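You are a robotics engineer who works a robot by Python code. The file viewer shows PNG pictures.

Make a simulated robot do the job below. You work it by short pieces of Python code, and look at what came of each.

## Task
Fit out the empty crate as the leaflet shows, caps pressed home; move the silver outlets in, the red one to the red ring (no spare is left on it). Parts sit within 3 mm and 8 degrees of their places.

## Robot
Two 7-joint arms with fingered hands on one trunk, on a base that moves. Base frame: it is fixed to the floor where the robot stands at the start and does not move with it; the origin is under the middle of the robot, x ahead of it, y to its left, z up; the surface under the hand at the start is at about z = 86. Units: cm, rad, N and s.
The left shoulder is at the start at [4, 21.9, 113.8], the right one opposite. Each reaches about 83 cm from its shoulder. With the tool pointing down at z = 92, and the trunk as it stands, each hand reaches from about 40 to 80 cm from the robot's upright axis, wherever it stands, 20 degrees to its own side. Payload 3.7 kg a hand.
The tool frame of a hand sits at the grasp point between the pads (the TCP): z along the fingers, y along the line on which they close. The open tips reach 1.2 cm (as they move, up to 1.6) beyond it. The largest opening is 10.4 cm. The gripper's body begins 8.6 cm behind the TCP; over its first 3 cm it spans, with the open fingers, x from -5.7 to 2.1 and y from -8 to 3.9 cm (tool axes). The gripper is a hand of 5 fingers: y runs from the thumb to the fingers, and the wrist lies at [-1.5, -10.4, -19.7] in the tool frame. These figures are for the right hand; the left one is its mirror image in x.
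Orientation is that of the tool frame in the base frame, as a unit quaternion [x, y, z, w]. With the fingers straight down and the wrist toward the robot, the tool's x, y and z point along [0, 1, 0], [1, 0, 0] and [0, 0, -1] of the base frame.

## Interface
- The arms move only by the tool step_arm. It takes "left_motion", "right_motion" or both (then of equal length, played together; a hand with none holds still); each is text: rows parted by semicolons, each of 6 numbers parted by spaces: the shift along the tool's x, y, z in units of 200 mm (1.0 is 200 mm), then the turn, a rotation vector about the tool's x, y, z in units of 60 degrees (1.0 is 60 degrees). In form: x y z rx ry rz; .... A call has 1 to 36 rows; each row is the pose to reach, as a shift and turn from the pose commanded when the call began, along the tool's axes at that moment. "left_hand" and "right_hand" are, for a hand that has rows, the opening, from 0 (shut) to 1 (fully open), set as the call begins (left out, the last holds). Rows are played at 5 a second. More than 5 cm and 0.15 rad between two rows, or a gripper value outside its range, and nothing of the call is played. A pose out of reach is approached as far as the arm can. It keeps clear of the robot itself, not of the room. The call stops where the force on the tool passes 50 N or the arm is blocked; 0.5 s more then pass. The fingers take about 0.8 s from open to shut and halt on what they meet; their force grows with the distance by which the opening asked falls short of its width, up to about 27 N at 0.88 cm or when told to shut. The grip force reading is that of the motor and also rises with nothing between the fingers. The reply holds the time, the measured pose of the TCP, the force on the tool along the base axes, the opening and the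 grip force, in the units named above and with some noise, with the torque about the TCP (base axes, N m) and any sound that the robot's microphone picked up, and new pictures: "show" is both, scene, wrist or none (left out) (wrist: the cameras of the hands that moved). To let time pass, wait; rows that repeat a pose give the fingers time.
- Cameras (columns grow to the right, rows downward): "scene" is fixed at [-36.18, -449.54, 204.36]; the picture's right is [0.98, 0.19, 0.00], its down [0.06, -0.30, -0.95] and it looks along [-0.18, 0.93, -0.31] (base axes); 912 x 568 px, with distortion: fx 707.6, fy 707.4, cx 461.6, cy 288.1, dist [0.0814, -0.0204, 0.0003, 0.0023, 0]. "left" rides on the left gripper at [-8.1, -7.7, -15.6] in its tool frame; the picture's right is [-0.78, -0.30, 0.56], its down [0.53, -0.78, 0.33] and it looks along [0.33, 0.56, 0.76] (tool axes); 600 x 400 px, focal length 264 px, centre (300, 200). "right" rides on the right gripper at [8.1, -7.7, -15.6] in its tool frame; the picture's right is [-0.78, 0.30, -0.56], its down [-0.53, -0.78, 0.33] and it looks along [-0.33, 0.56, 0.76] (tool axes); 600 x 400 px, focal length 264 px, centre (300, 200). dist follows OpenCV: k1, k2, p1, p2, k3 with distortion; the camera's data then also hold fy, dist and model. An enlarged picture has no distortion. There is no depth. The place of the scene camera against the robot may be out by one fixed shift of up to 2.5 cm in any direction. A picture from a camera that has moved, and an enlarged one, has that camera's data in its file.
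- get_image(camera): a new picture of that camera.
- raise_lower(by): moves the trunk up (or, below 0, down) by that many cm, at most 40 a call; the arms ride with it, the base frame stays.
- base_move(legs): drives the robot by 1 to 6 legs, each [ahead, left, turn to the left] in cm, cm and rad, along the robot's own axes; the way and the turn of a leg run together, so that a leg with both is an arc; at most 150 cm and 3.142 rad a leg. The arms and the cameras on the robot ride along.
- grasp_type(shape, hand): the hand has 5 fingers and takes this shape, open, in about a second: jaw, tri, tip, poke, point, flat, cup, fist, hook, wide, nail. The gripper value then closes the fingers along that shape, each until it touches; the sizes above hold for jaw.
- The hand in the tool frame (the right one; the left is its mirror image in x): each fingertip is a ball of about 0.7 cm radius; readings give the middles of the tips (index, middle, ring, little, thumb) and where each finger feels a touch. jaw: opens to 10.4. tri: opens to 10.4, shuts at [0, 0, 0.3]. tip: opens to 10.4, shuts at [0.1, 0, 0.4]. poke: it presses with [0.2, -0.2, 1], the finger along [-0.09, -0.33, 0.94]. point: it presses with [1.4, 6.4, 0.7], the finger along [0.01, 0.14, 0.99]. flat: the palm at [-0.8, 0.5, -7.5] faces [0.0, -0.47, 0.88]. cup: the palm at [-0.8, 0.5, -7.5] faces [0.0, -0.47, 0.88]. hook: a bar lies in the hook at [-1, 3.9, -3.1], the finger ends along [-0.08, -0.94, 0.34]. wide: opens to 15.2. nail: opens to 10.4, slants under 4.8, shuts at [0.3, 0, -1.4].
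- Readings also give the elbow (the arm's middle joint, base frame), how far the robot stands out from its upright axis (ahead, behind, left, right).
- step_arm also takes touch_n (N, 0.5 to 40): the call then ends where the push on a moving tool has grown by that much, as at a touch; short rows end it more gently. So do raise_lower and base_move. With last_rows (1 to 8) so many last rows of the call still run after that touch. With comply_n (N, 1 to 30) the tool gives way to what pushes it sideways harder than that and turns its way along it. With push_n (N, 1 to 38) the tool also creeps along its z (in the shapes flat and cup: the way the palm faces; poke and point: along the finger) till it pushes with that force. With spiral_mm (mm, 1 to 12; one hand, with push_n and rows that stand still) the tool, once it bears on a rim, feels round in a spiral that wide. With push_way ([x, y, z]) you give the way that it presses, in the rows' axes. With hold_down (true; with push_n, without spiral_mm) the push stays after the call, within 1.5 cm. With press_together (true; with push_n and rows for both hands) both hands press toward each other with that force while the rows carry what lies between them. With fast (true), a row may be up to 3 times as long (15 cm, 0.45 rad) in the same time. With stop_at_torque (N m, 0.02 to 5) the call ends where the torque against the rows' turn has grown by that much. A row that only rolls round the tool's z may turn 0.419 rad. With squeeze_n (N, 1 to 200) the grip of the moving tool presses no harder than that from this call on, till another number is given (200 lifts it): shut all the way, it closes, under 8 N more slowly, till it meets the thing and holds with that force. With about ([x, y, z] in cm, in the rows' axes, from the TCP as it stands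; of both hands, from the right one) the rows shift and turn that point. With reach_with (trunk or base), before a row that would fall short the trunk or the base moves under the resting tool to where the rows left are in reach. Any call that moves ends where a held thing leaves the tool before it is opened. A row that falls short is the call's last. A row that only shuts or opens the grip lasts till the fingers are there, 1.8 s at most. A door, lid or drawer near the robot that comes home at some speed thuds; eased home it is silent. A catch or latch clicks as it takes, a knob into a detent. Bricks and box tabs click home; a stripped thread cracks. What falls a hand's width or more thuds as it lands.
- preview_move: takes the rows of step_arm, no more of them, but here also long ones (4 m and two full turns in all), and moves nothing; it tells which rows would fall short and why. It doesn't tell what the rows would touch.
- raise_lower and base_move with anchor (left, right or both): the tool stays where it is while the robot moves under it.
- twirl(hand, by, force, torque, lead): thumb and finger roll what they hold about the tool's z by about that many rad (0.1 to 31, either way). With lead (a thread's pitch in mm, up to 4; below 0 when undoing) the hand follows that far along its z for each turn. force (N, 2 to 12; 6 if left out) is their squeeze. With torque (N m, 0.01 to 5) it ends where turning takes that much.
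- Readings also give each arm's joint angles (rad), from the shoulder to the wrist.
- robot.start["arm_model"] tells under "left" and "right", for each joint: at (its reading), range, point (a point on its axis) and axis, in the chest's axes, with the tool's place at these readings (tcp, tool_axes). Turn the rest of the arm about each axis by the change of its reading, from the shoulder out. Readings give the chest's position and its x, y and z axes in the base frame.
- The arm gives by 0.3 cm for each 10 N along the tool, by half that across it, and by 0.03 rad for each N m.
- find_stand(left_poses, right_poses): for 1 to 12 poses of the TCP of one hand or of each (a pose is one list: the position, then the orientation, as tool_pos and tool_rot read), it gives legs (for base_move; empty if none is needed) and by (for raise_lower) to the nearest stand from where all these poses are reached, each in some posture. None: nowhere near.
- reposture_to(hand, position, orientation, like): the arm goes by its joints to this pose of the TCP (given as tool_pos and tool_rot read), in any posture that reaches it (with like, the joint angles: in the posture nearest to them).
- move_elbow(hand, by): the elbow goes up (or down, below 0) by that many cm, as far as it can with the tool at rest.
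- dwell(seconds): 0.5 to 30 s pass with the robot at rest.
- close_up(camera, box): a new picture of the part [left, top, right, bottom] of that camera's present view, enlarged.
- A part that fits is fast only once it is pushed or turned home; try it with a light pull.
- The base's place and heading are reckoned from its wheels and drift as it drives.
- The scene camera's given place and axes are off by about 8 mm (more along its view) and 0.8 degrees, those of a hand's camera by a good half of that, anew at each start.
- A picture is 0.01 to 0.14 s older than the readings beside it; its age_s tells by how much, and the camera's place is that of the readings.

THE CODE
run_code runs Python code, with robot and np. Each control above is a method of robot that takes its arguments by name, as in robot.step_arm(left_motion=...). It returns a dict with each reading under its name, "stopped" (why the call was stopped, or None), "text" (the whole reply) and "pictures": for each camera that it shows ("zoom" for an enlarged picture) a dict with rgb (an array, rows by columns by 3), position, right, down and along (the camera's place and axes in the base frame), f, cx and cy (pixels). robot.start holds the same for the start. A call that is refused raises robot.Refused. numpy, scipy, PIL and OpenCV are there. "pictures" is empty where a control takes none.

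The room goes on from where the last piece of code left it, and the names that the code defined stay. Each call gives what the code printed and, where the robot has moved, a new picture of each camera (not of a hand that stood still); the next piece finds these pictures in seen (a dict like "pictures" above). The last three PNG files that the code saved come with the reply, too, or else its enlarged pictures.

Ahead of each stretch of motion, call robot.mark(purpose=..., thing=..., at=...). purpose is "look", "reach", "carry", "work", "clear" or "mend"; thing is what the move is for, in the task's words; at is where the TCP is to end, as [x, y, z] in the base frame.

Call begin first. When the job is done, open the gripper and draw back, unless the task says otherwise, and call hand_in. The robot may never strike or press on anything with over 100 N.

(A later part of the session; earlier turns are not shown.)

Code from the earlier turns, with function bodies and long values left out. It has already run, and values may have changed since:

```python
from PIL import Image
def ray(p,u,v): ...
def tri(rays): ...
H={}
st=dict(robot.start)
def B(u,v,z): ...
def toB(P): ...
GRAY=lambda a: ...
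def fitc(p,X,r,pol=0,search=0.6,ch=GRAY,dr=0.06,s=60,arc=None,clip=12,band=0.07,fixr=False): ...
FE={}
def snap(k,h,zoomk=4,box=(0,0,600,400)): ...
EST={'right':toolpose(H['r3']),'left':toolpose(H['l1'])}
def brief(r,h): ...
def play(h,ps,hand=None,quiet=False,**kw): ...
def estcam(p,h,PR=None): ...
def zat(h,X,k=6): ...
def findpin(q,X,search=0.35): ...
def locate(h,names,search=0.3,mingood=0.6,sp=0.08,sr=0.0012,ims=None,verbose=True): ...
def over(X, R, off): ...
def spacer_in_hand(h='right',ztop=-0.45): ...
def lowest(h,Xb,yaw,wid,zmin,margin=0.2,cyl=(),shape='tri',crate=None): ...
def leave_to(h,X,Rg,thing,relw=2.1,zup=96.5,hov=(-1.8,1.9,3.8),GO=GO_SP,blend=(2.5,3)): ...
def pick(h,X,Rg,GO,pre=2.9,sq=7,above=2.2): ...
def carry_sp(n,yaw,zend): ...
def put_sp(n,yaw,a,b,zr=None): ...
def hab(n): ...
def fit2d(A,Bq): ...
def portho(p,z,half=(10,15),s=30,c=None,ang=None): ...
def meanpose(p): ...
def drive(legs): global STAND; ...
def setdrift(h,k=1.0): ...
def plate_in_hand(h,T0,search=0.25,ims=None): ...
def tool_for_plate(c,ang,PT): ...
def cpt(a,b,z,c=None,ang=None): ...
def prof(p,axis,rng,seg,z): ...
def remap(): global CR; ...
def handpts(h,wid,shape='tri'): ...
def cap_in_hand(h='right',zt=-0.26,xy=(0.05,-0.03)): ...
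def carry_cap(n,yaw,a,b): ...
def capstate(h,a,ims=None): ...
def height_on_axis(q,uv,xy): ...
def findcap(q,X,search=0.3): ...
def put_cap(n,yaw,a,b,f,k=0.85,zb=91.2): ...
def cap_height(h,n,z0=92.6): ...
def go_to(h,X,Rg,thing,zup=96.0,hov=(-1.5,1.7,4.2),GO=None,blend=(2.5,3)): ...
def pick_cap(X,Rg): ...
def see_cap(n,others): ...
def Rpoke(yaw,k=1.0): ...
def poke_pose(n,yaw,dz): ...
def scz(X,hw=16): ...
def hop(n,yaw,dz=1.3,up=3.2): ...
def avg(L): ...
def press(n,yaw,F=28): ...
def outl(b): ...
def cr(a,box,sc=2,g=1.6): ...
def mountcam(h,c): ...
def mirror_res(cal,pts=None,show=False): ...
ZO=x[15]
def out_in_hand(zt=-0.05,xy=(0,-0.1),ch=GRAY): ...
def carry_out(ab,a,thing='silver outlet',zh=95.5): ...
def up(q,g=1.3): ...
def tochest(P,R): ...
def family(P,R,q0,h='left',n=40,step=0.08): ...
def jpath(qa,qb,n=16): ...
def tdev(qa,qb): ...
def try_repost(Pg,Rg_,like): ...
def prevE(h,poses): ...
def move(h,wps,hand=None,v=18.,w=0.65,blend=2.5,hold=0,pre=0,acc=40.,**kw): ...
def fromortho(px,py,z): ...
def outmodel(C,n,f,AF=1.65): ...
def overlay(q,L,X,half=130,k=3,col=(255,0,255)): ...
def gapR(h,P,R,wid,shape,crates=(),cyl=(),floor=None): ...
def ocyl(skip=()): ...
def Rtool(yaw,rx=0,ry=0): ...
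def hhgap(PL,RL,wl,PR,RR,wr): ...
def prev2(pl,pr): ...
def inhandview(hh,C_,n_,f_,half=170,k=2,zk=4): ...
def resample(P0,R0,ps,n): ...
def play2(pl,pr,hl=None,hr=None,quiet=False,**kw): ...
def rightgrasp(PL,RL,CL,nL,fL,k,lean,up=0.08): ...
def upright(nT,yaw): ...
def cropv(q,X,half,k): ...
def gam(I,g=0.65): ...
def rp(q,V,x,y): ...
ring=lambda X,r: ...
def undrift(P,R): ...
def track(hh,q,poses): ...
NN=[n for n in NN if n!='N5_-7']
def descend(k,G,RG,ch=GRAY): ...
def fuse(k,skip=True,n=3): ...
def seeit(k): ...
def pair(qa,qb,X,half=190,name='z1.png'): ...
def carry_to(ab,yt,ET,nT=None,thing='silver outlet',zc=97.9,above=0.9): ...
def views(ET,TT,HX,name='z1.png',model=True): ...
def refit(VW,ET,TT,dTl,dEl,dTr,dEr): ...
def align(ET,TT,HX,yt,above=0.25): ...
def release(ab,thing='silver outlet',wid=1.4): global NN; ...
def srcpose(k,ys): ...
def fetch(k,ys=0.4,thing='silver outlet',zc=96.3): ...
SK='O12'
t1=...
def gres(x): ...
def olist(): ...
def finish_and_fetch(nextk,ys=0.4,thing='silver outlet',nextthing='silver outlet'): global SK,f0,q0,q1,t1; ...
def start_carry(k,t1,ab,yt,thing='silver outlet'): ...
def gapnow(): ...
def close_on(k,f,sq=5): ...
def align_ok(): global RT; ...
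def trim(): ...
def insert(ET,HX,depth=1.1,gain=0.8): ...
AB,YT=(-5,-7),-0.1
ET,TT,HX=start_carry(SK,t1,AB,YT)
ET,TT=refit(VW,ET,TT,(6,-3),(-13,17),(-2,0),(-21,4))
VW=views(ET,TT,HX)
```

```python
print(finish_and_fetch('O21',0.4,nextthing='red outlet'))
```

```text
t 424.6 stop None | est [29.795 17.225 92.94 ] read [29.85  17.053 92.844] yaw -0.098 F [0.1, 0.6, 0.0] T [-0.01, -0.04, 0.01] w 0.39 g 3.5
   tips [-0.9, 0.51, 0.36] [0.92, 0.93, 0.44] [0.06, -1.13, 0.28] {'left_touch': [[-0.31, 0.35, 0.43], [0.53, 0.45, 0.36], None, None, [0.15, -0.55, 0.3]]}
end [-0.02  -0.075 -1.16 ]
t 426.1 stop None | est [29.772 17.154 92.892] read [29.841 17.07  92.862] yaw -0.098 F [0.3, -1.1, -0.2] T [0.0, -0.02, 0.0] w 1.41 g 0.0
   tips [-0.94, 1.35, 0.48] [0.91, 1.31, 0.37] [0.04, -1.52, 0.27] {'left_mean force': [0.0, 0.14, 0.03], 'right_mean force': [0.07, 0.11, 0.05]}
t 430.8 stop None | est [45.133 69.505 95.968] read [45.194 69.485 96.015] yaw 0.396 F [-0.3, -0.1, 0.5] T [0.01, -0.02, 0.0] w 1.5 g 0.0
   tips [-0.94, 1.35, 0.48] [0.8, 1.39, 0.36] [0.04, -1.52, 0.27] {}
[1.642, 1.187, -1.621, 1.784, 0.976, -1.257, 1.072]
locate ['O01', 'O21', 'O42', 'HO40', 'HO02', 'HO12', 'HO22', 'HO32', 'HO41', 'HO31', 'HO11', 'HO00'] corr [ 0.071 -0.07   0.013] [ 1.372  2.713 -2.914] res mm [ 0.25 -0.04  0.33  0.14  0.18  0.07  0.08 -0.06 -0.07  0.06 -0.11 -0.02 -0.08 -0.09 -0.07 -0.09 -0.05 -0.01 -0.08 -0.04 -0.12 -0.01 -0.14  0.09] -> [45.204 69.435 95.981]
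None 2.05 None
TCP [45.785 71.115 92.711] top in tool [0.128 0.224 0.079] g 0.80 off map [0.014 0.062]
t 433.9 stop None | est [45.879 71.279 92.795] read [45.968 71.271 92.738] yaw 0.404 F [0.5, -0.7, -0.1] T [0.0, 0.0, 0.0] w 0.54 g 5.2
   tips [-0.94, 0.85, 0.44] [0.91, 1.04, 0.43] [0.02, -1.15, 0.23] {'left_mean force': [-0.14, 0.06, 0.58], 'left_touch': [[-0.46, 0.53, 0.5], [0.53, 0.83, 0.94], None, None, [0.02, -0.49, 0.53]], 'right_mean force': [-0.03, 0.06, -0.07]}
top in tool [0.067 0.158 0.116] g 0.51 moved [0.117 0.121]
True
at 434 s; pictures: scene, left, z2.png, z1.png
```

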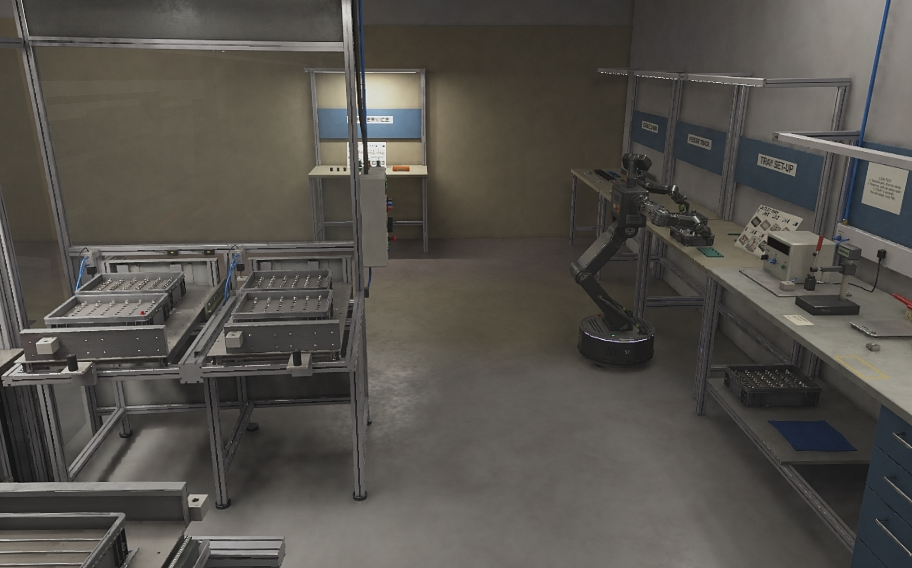

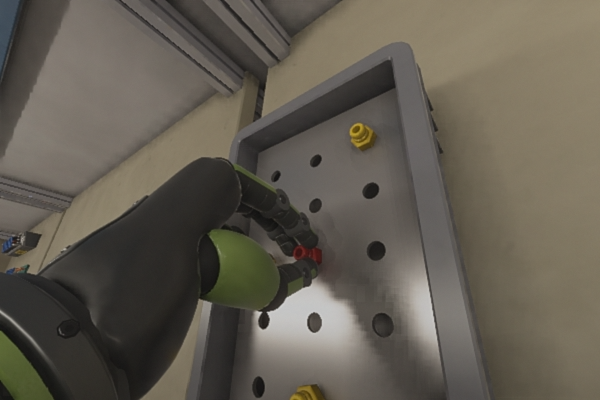

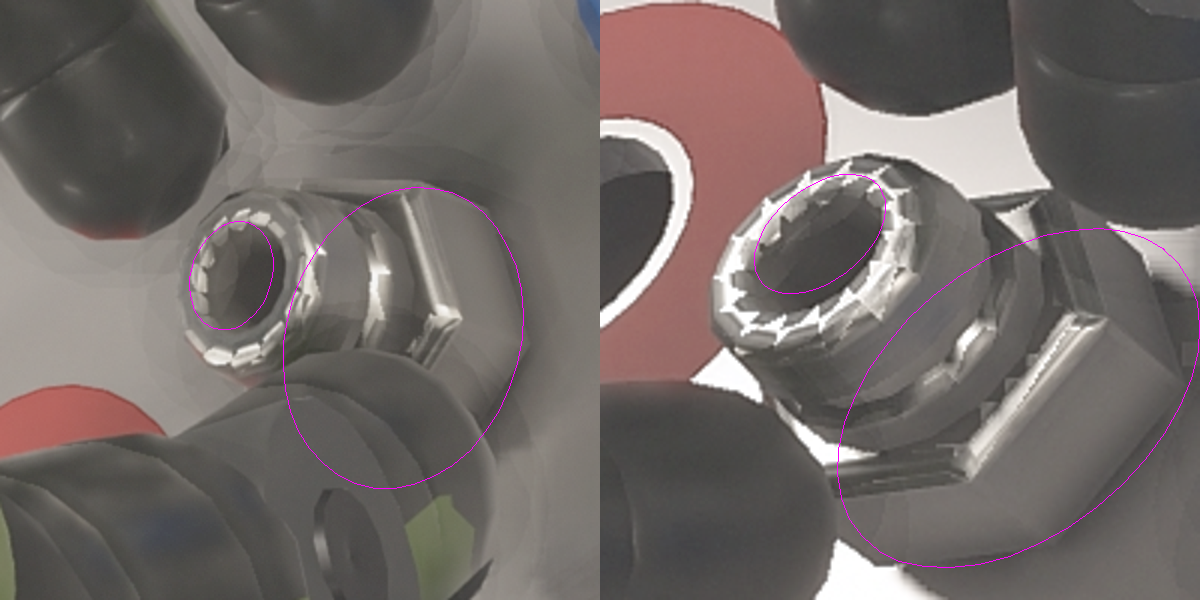

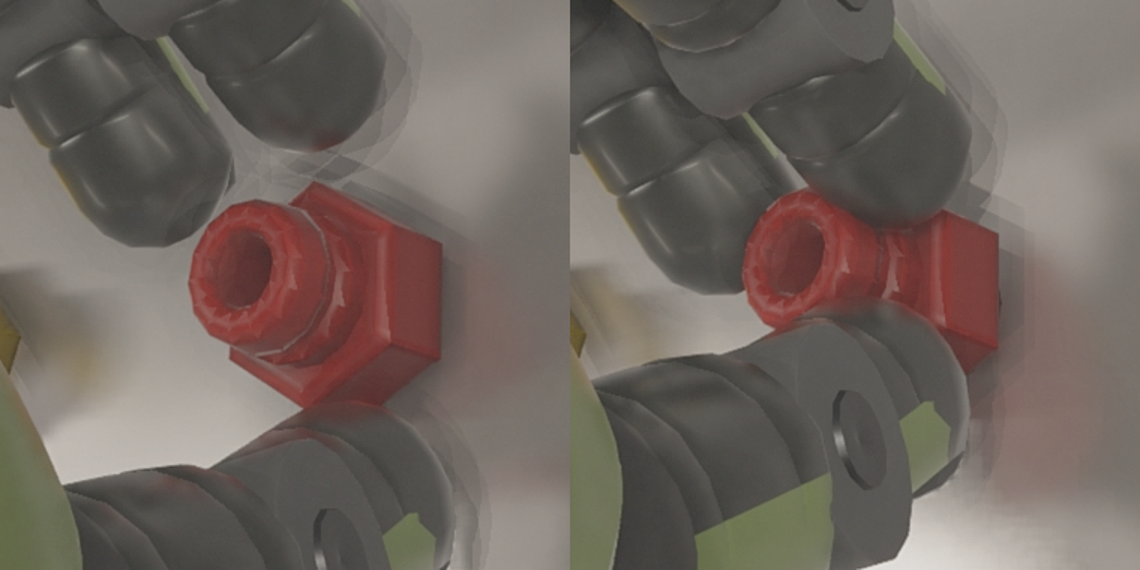

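```python
AB,YT=(-5,-3.5),-0.1
ET,TT,HX=start_carry(SK,t1,AB,YT,'red outlet'); VW=views(ET,TT,HX)
```

```text
t 439.0 stop None | est [29.555 20.849 94.867] read [29.486 20.809 95.02 ] yaw -0.103 F [-0.5, -0.1, 0.1] T [0.01, 0.0, 0.01] w 0.44 g 3.4
   tips [-0.73, 0.77, 0.33] [0.89, 1.0, 0.38] [0.02, -1.15, 0.23] {'left_touch': [[-0.39, 0.42, 0.47], [0.52, 0.82, 0.86], None, None, [-0.01, -0.6, 0.46]]}
[1.731, 0.002, -1.681, 1.991, 1.004, -1.7, 1.854]
model end [-0.15  -0.005  1.18 ] axis [-0.003  0.006  1.   ]
at 439 s; pictures: scene, left, z1.png
```

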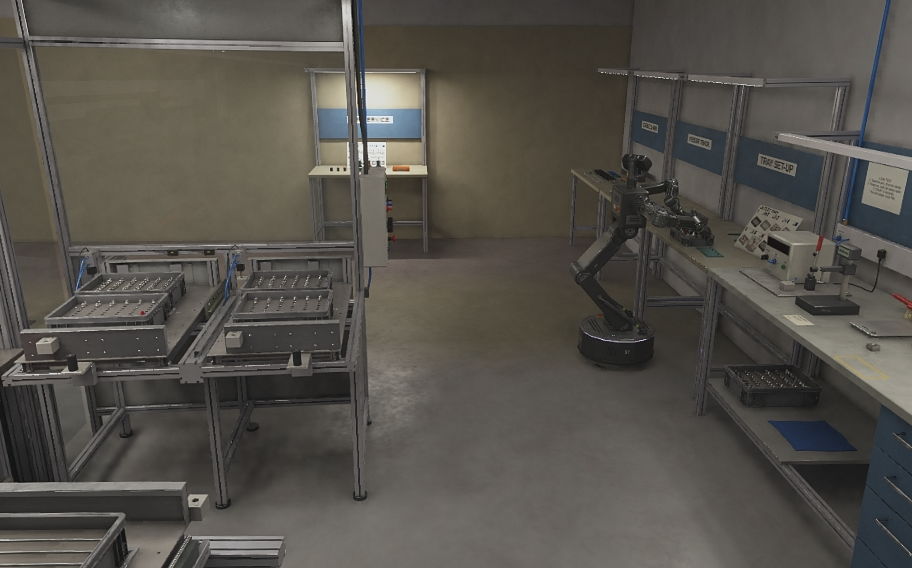

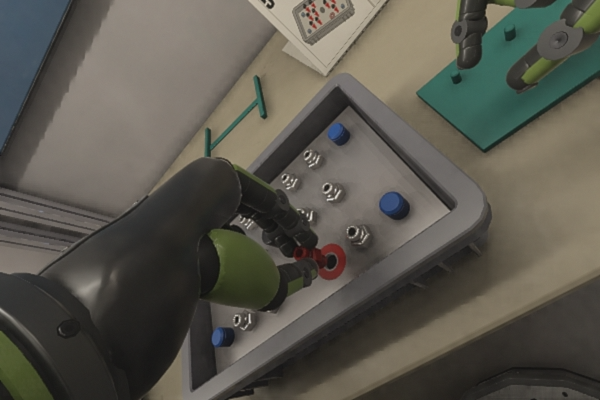

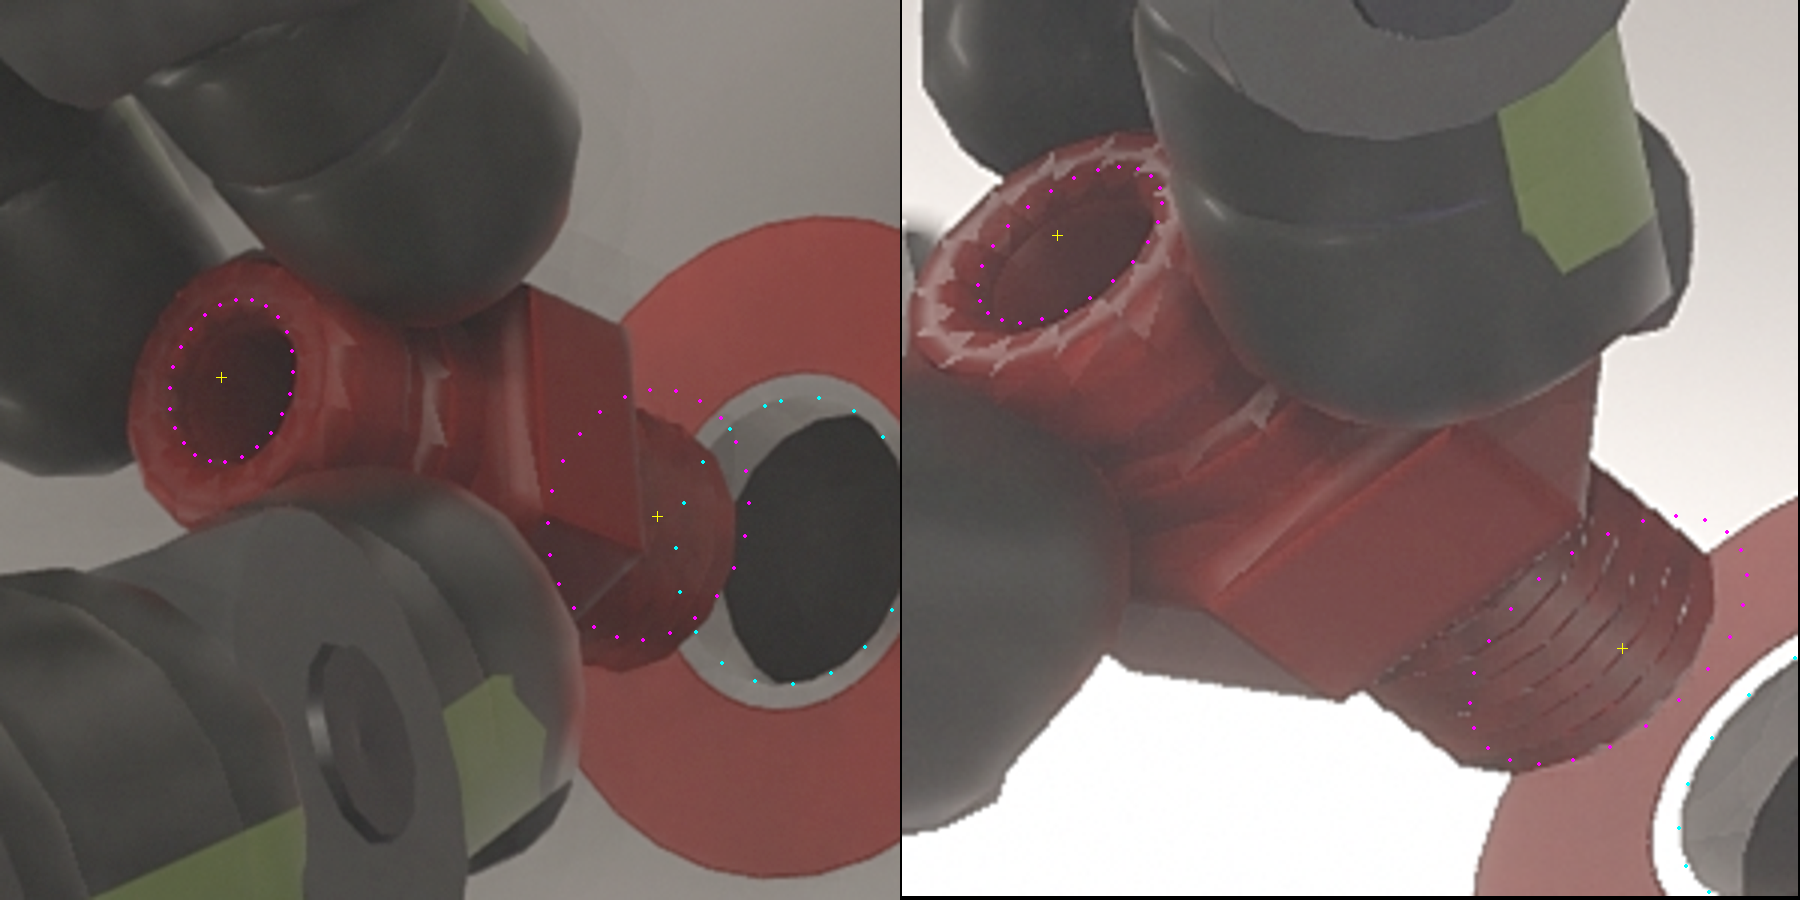

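```python
ET,TT=refit(VW,ET,TT,(3,3),(-14,29),(-2,0),(-33,10))
okk=align_ok(); VW=views(ET,TT,HX)
```

```text
res [-0.4 -0.1  0.2  0.4  0.2 -0.1 -0.2 -0.2  0.2  0.1 -0.1  0.1] 
top in tool [0.072 0.151 0.123] end in tool [-0.099 -0.158  3.108] end to hole [-0.226  0.112  1.182] axis [ 0.021 -0.031  1.001]
t 439.8 stop None | est [29.624 20.874 94.188] read [29.609 20.802 94.052] yaw -0.101 F [0.9, -0.2, -0.9] T [0.03, -0.01, -0.02] w 0.44 g 3.4
   tips [-0.73, 0.77, 0.33] [0.89, 1.0, 0.38] [0.02, -1.15, 0.23] {'left_touch': [[-0.37, 0.51, 0.52], [0.47, 0.78, 0.88], None, None, [-0.03, -0.55, 0.57]]}
end [-0.005  0.102  0.125]
{'wu': 0.39, 'wv': 8.0, 'cyl': 1.26}
model end [-0.011  0.098  0.142] axis [ 0.001 -0.001  1.   ]
at 440 s; pictures: scene, left, z1.png
```

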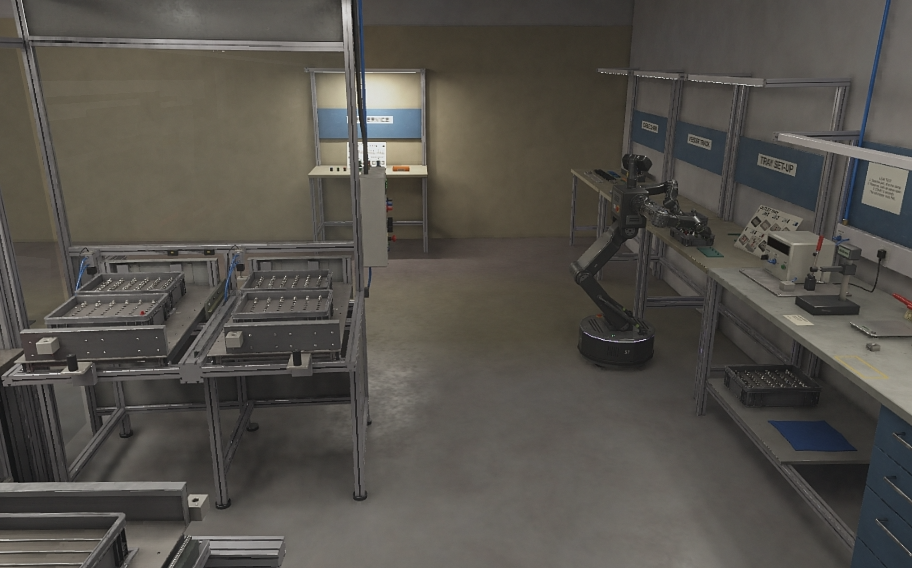

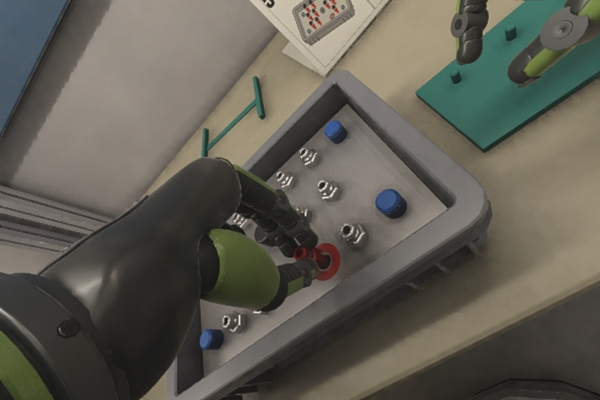

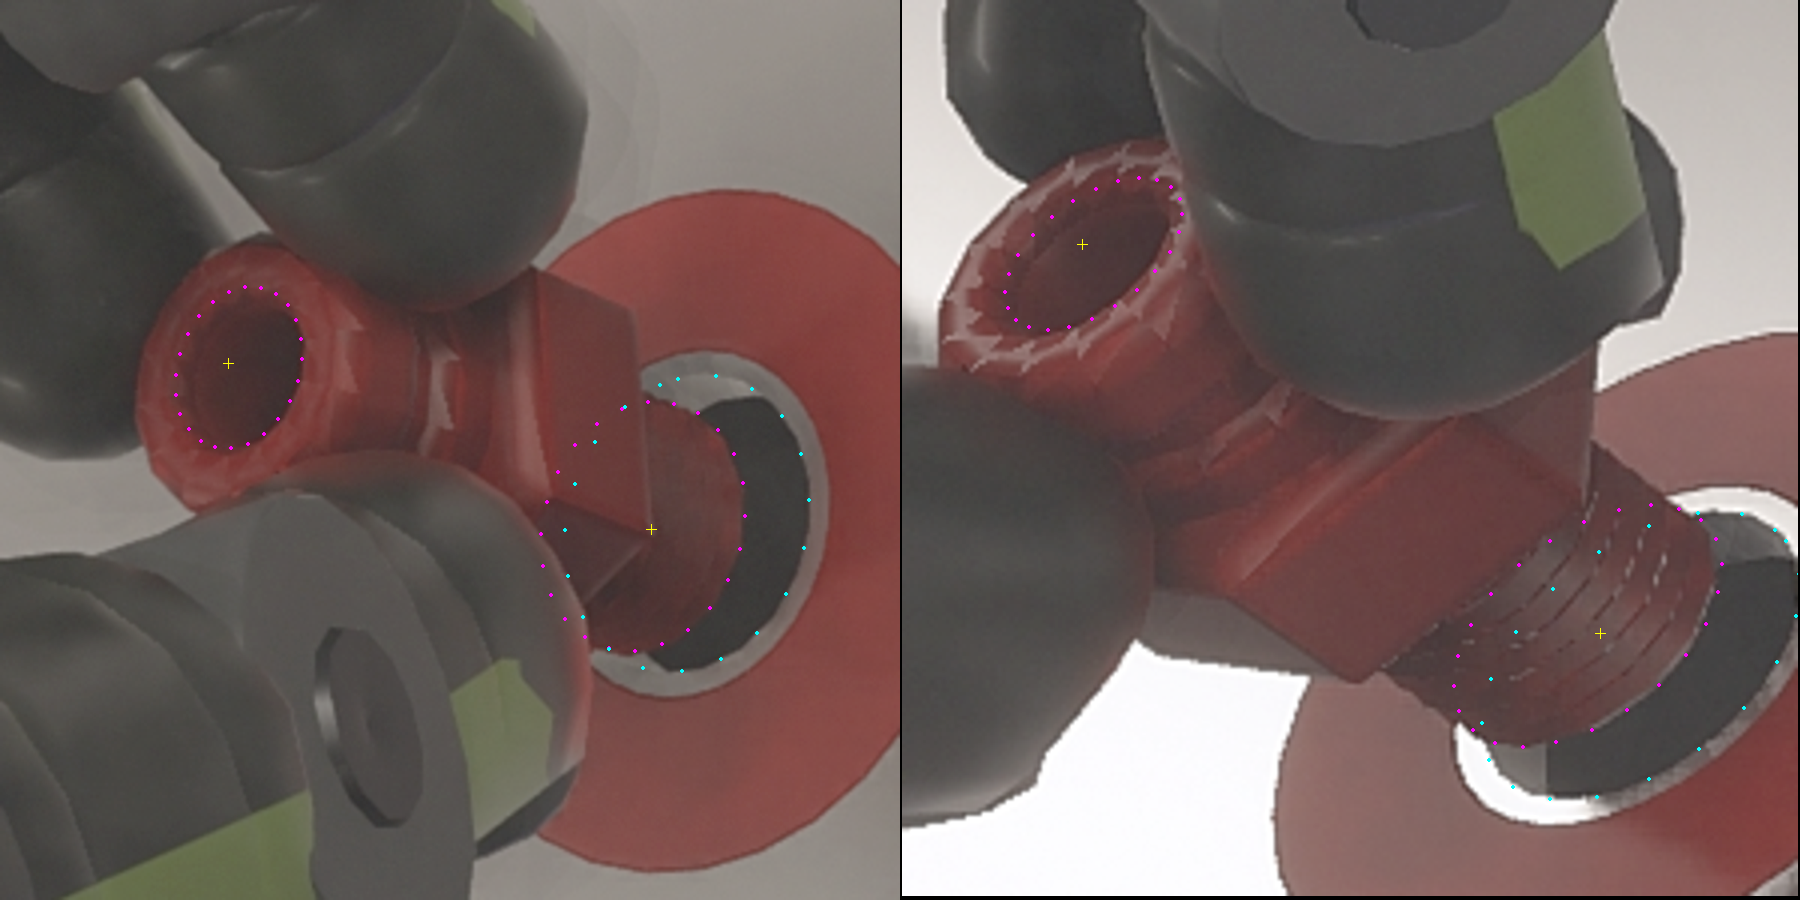

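```python
okk=trim(); VW=views(ET,TT,HX,'z1.png')
if okk: print(finish_and_fetch(None,thing='red outlet'))
```

```text
end [ 0.104 -0.011  0.117]
model end [ 0.099 -0.011  0.126] axis [ 0.002 -0.001  1.   ]
at 441 s; pictures: scene, z1.png
```

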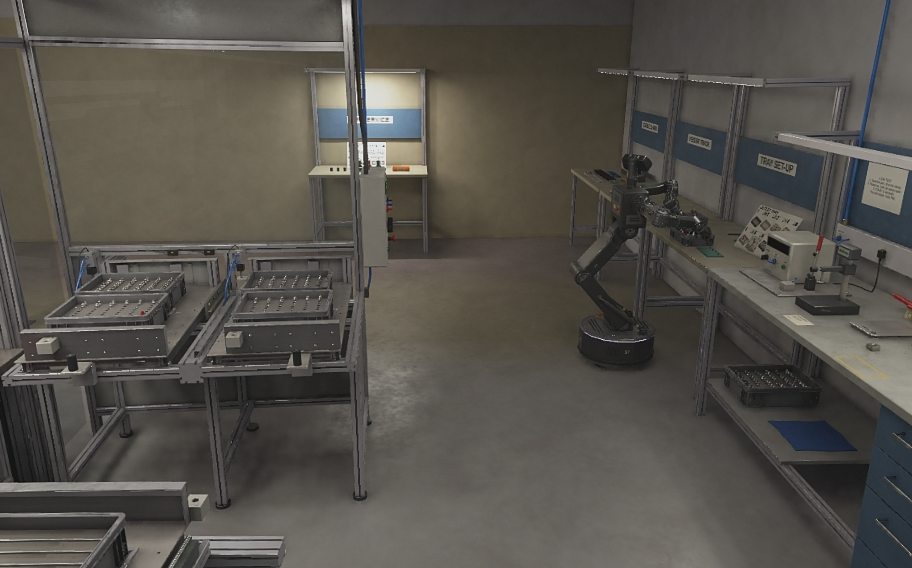

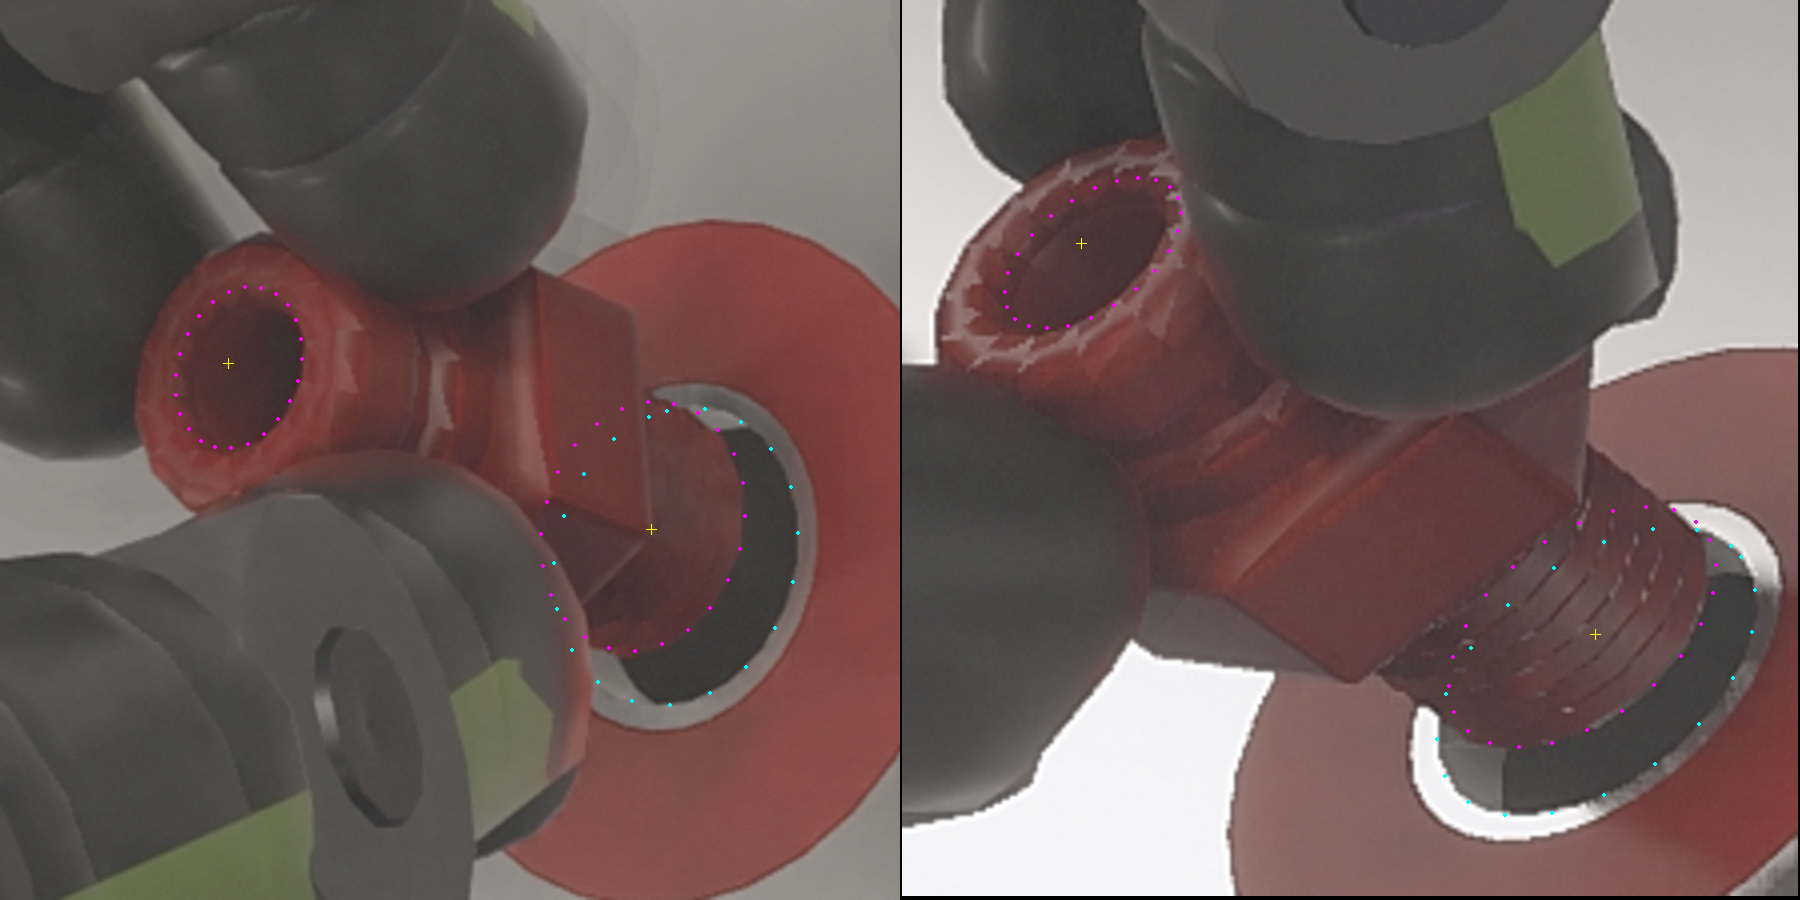

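```python
P,R=EST['left']; r=play('left',[(P+B(-0.08,0.01,0.0),R)]*3,quiet=True)
VW=views(ET,TT,HX,'z1.png'); P,R=EST['left']; e=toB(P+R@ET-HX)
if np.hypot(*e[:2])<0.07 and e[2]>0.04: print(finish_and_fetch(None,thing='red outlet'))
```

```text
model end [ 0.001 -0.001  0.207] axis [ 0.003 -0.     1.   ]
t 442.7 stop None | est [29.652 20.873 92.873] read [29.745 20.803 92.935] yaw -0.102 F [-0.3, 0.3, -0.6] T [-0.01, 0.01, 0.01] w 0.44 g 3.4
   tips [-0.73, 0.77, 0.33] [0.89, 1.0, 0.38] [0.02, -1.15, 0.23] {'left_touch': [[-0.47, 0.5, 0.5], [0.48, 0.82, 0.84], None, None, [-0.03, -0.6, 0.5]]}
end [ 0.016 -0.014 -1.089]
t 444.1 stop None | est [29.666 20.865 92.885] read [29.748 20.818 92.95 ] yaw -0.102 F [-0.3, 0.3, -0.3] T [-0.02, -0.03, 0.0] w 1.37 g 0.1
   tips [-0.87, 1.45, 0.38] [0.96, 1.54, 0.39] [0.08, -1.52, 0.28] {'left_mean force': [0.03, -0.35, 0.0], 'right_mean force': [0.11, -0.12, -0.06]}
True
at 444 s; pictures: scene, left, z1.png, z2.png
```

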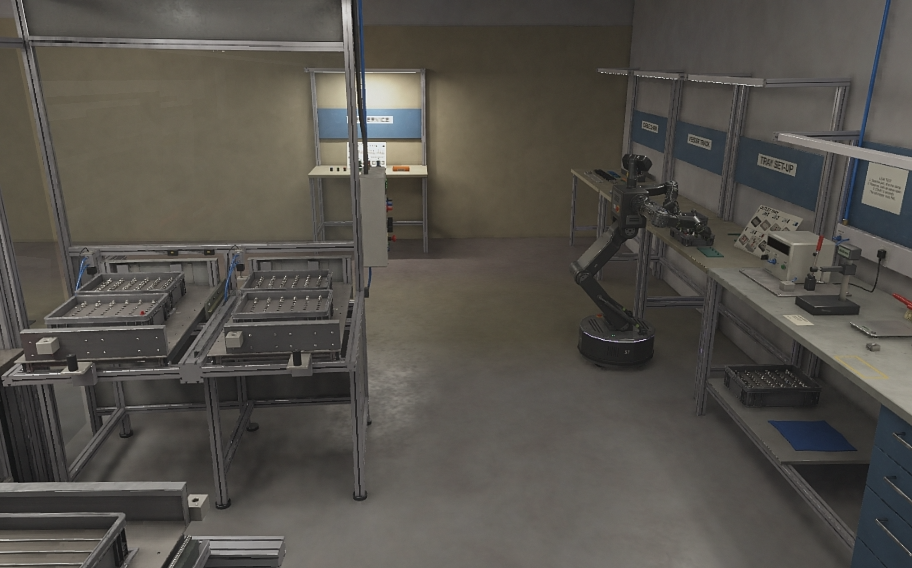

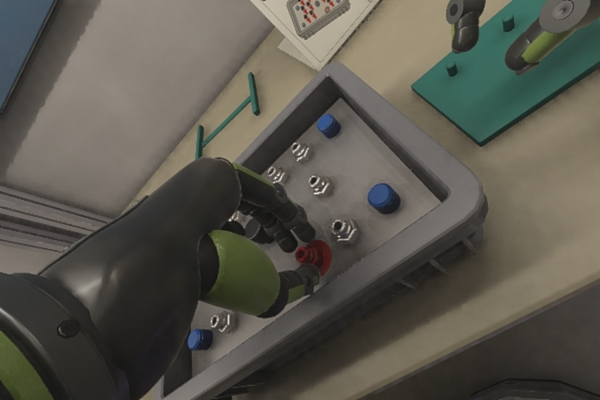

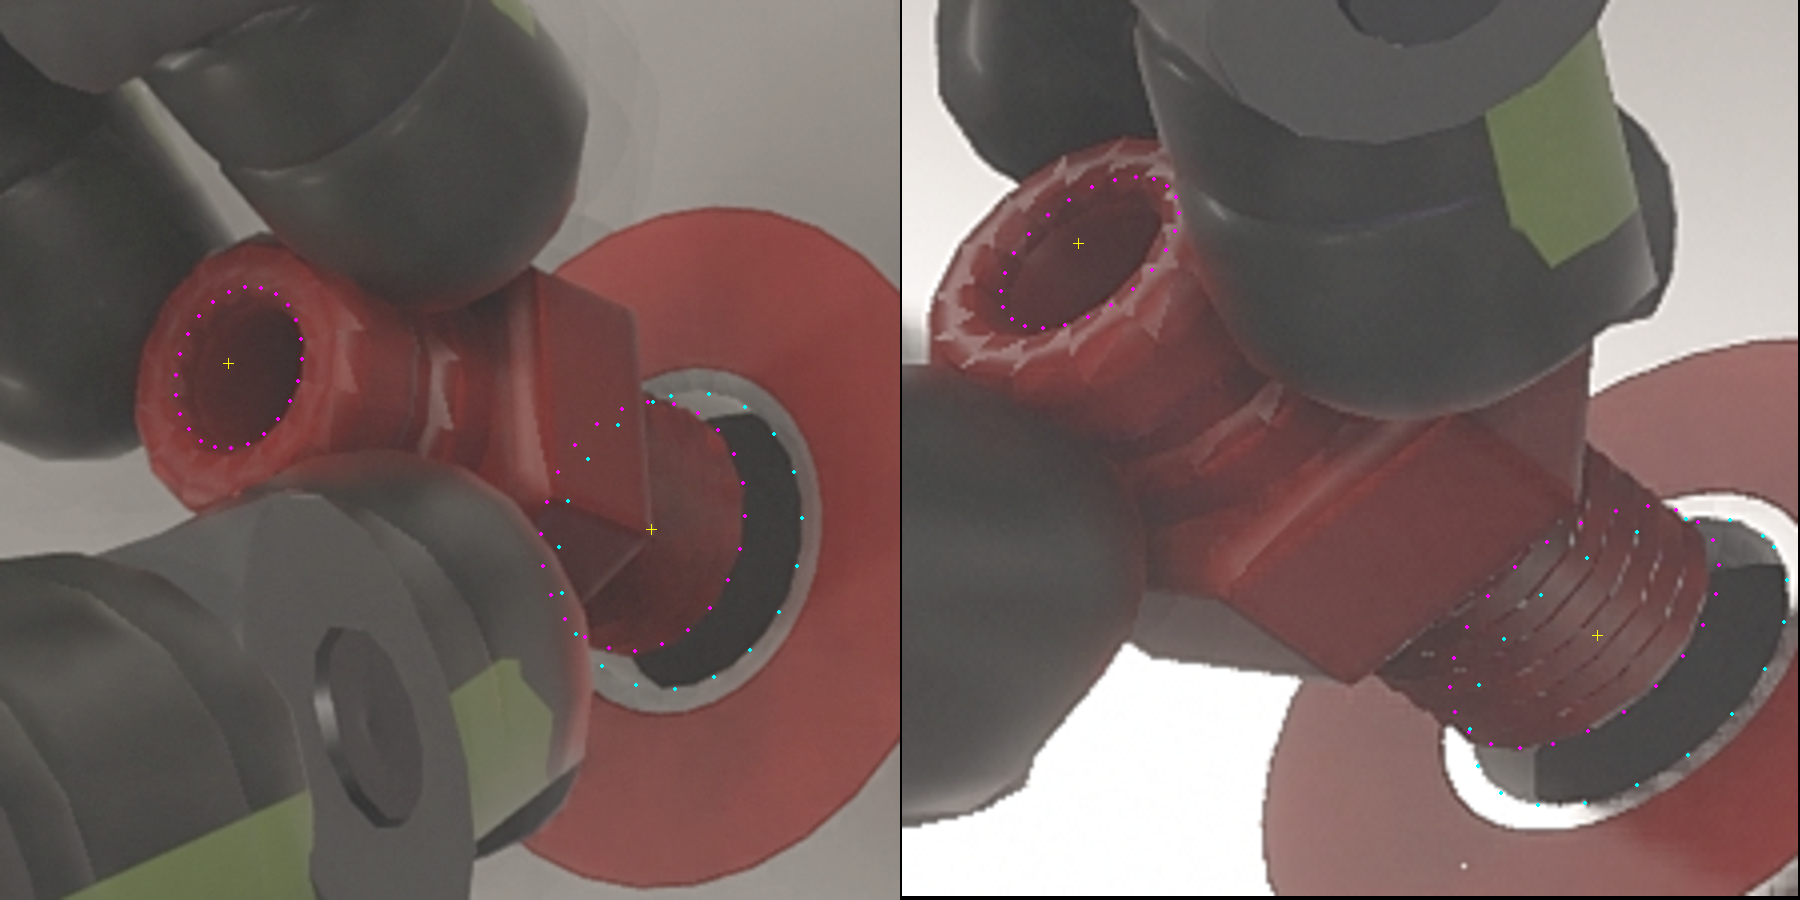

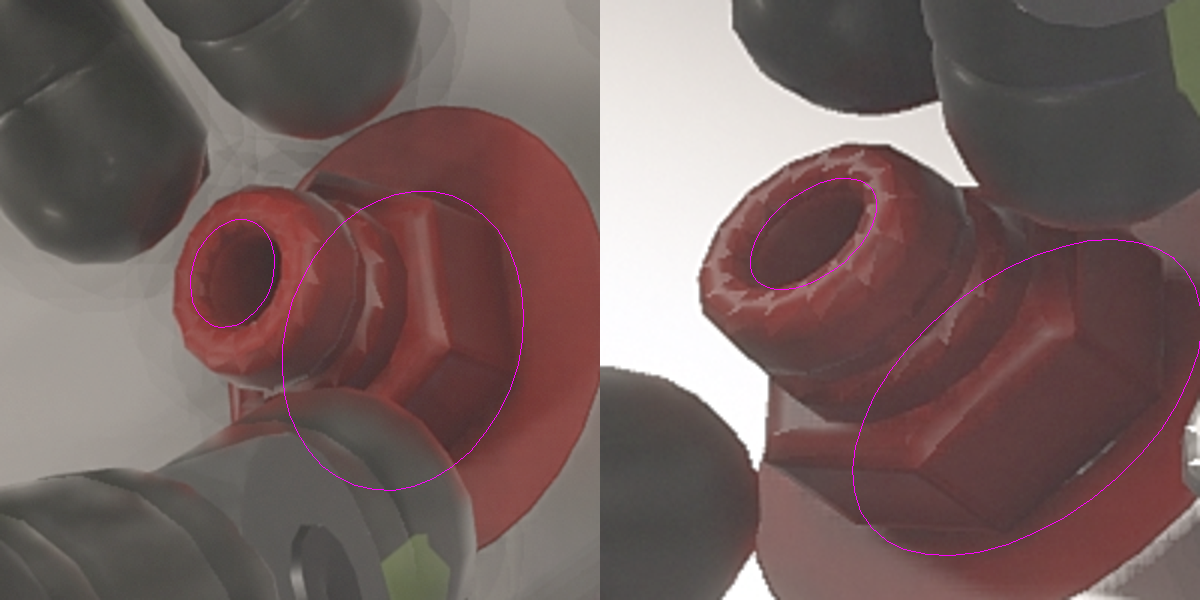

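```python
P,R=EST['left']; PF=B(34,38,103); RF=Rtool(-0.25)
robot.mark(purpose='clear',thing='red outlet',at=list(PF))
r=move('left',[(P+[0,0,5.5],R),(PF,RF)],blend=2.5,v=16)
locate('left',NN,sp=0.1); locate('right',NN)
snap('finL','left',3); snap('finR','right',4,(0,100,300,300))
qL=estcam(H['finL'],'left'); qR=estcam(H['finR'],'right')
Image.fromarray(H['finL']['rgb']).save('z1.png'); Image.fromarray(H['finR']['rgb']).save('z2.png')
ims=[]
for a_ in(5,0,-5):
    for b_ in(7,3.5,-3.5,-7):
        X=cpt(a_,b_,ZO); ch=FE['O21'][3] if (a_,b_)==(-5,-3.5) else GRAY; rays=[]
        for hh in('left','right'):
            q=zat(hh,X,6); f=fitc(q,X,0.335,-1,0.2,ch,dr=0.0); rays.append(ray(q,*f['uv'])); ims.append(f['im'])
        Y,e=tri(rays); print((a_,b_),'bore off its place, mm',(toB(Y-X)*10).round(1),'miss %.2f'%e[0])
I=Image.new('RGB',(8*200,3*200))
for i,m in enumerate(ims): I.paste(m.resize((200,200)),(200*(i%8),200*(i//8)))
I.save('z3.png')
```

```text
t 446.5 stop None | est [ 33.954  37.947 102.982] read [ 33.909  37.895 102.964] yaw -0.251 F [-0.7, -0.1, 0.4] T [0.02, 0.01, 0.0] w 1.37 g 0.0
   tips [-0.87, 1.45, 0.38] [0.96, 1.54, 0.39] [0.08, -1.52, 0.28] {}
locate ['KF'] corr [-0.152  0.002 -0.084] [ 0.201  0.337 -0.482] res mm [0.02 0.02] -> [ 33.802  37.949 102.898]
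locate ['KF', 'KN'] corr [-0.007 -0.002  0.01 ] [-0.017  0.154 -0.204] res mm [ 0.02  0.01 -0.03 -0.01] -> [31.823  3.748 94.255]
(5, 7) bore off its place, mm [-1.3 -1.3  0.6] miss 0.05
(5, 3.5) bore off its place, mm [ 0.3 -0.1  0.6] miss 0.04
(5, -3.5) bore off its place, mm [-0.8 -1.2  0.6] miss 0.02
(5, -7) bore off its place, mm [ 0.7 -0.   0.5] miss 0.01
(0, 7) bore off its place, mm [-0.2 -0.9  0.7] miss 0.05
(0, 3.5) bore off its place, mm [ 0.7 -0.9  0.7] miss 0.04
(0, -3.5) bore off its place, mm [-1.3 -0.   0.6] miss 0.02
(0, -7) bore off its place, mm [-0.5 -0.5  0.6] miss 0.01
(-5, 7) bore off its place, mm [ 0.3 -0.7  0.4] miss 0.03
(-5, 3.5) bore off its place, mm [-0.1  0.4  0.5] miss 0.02
(-5, -3.5) bore off its place, mm [-0.5  0.1  0.9] miss 0.01
(-5, -7) bore off its place, mm [-1.  -0.6  0.4] miss 0.01
at 446 s; pictures: scene, left, z1.png, z2.png, z3.png
```

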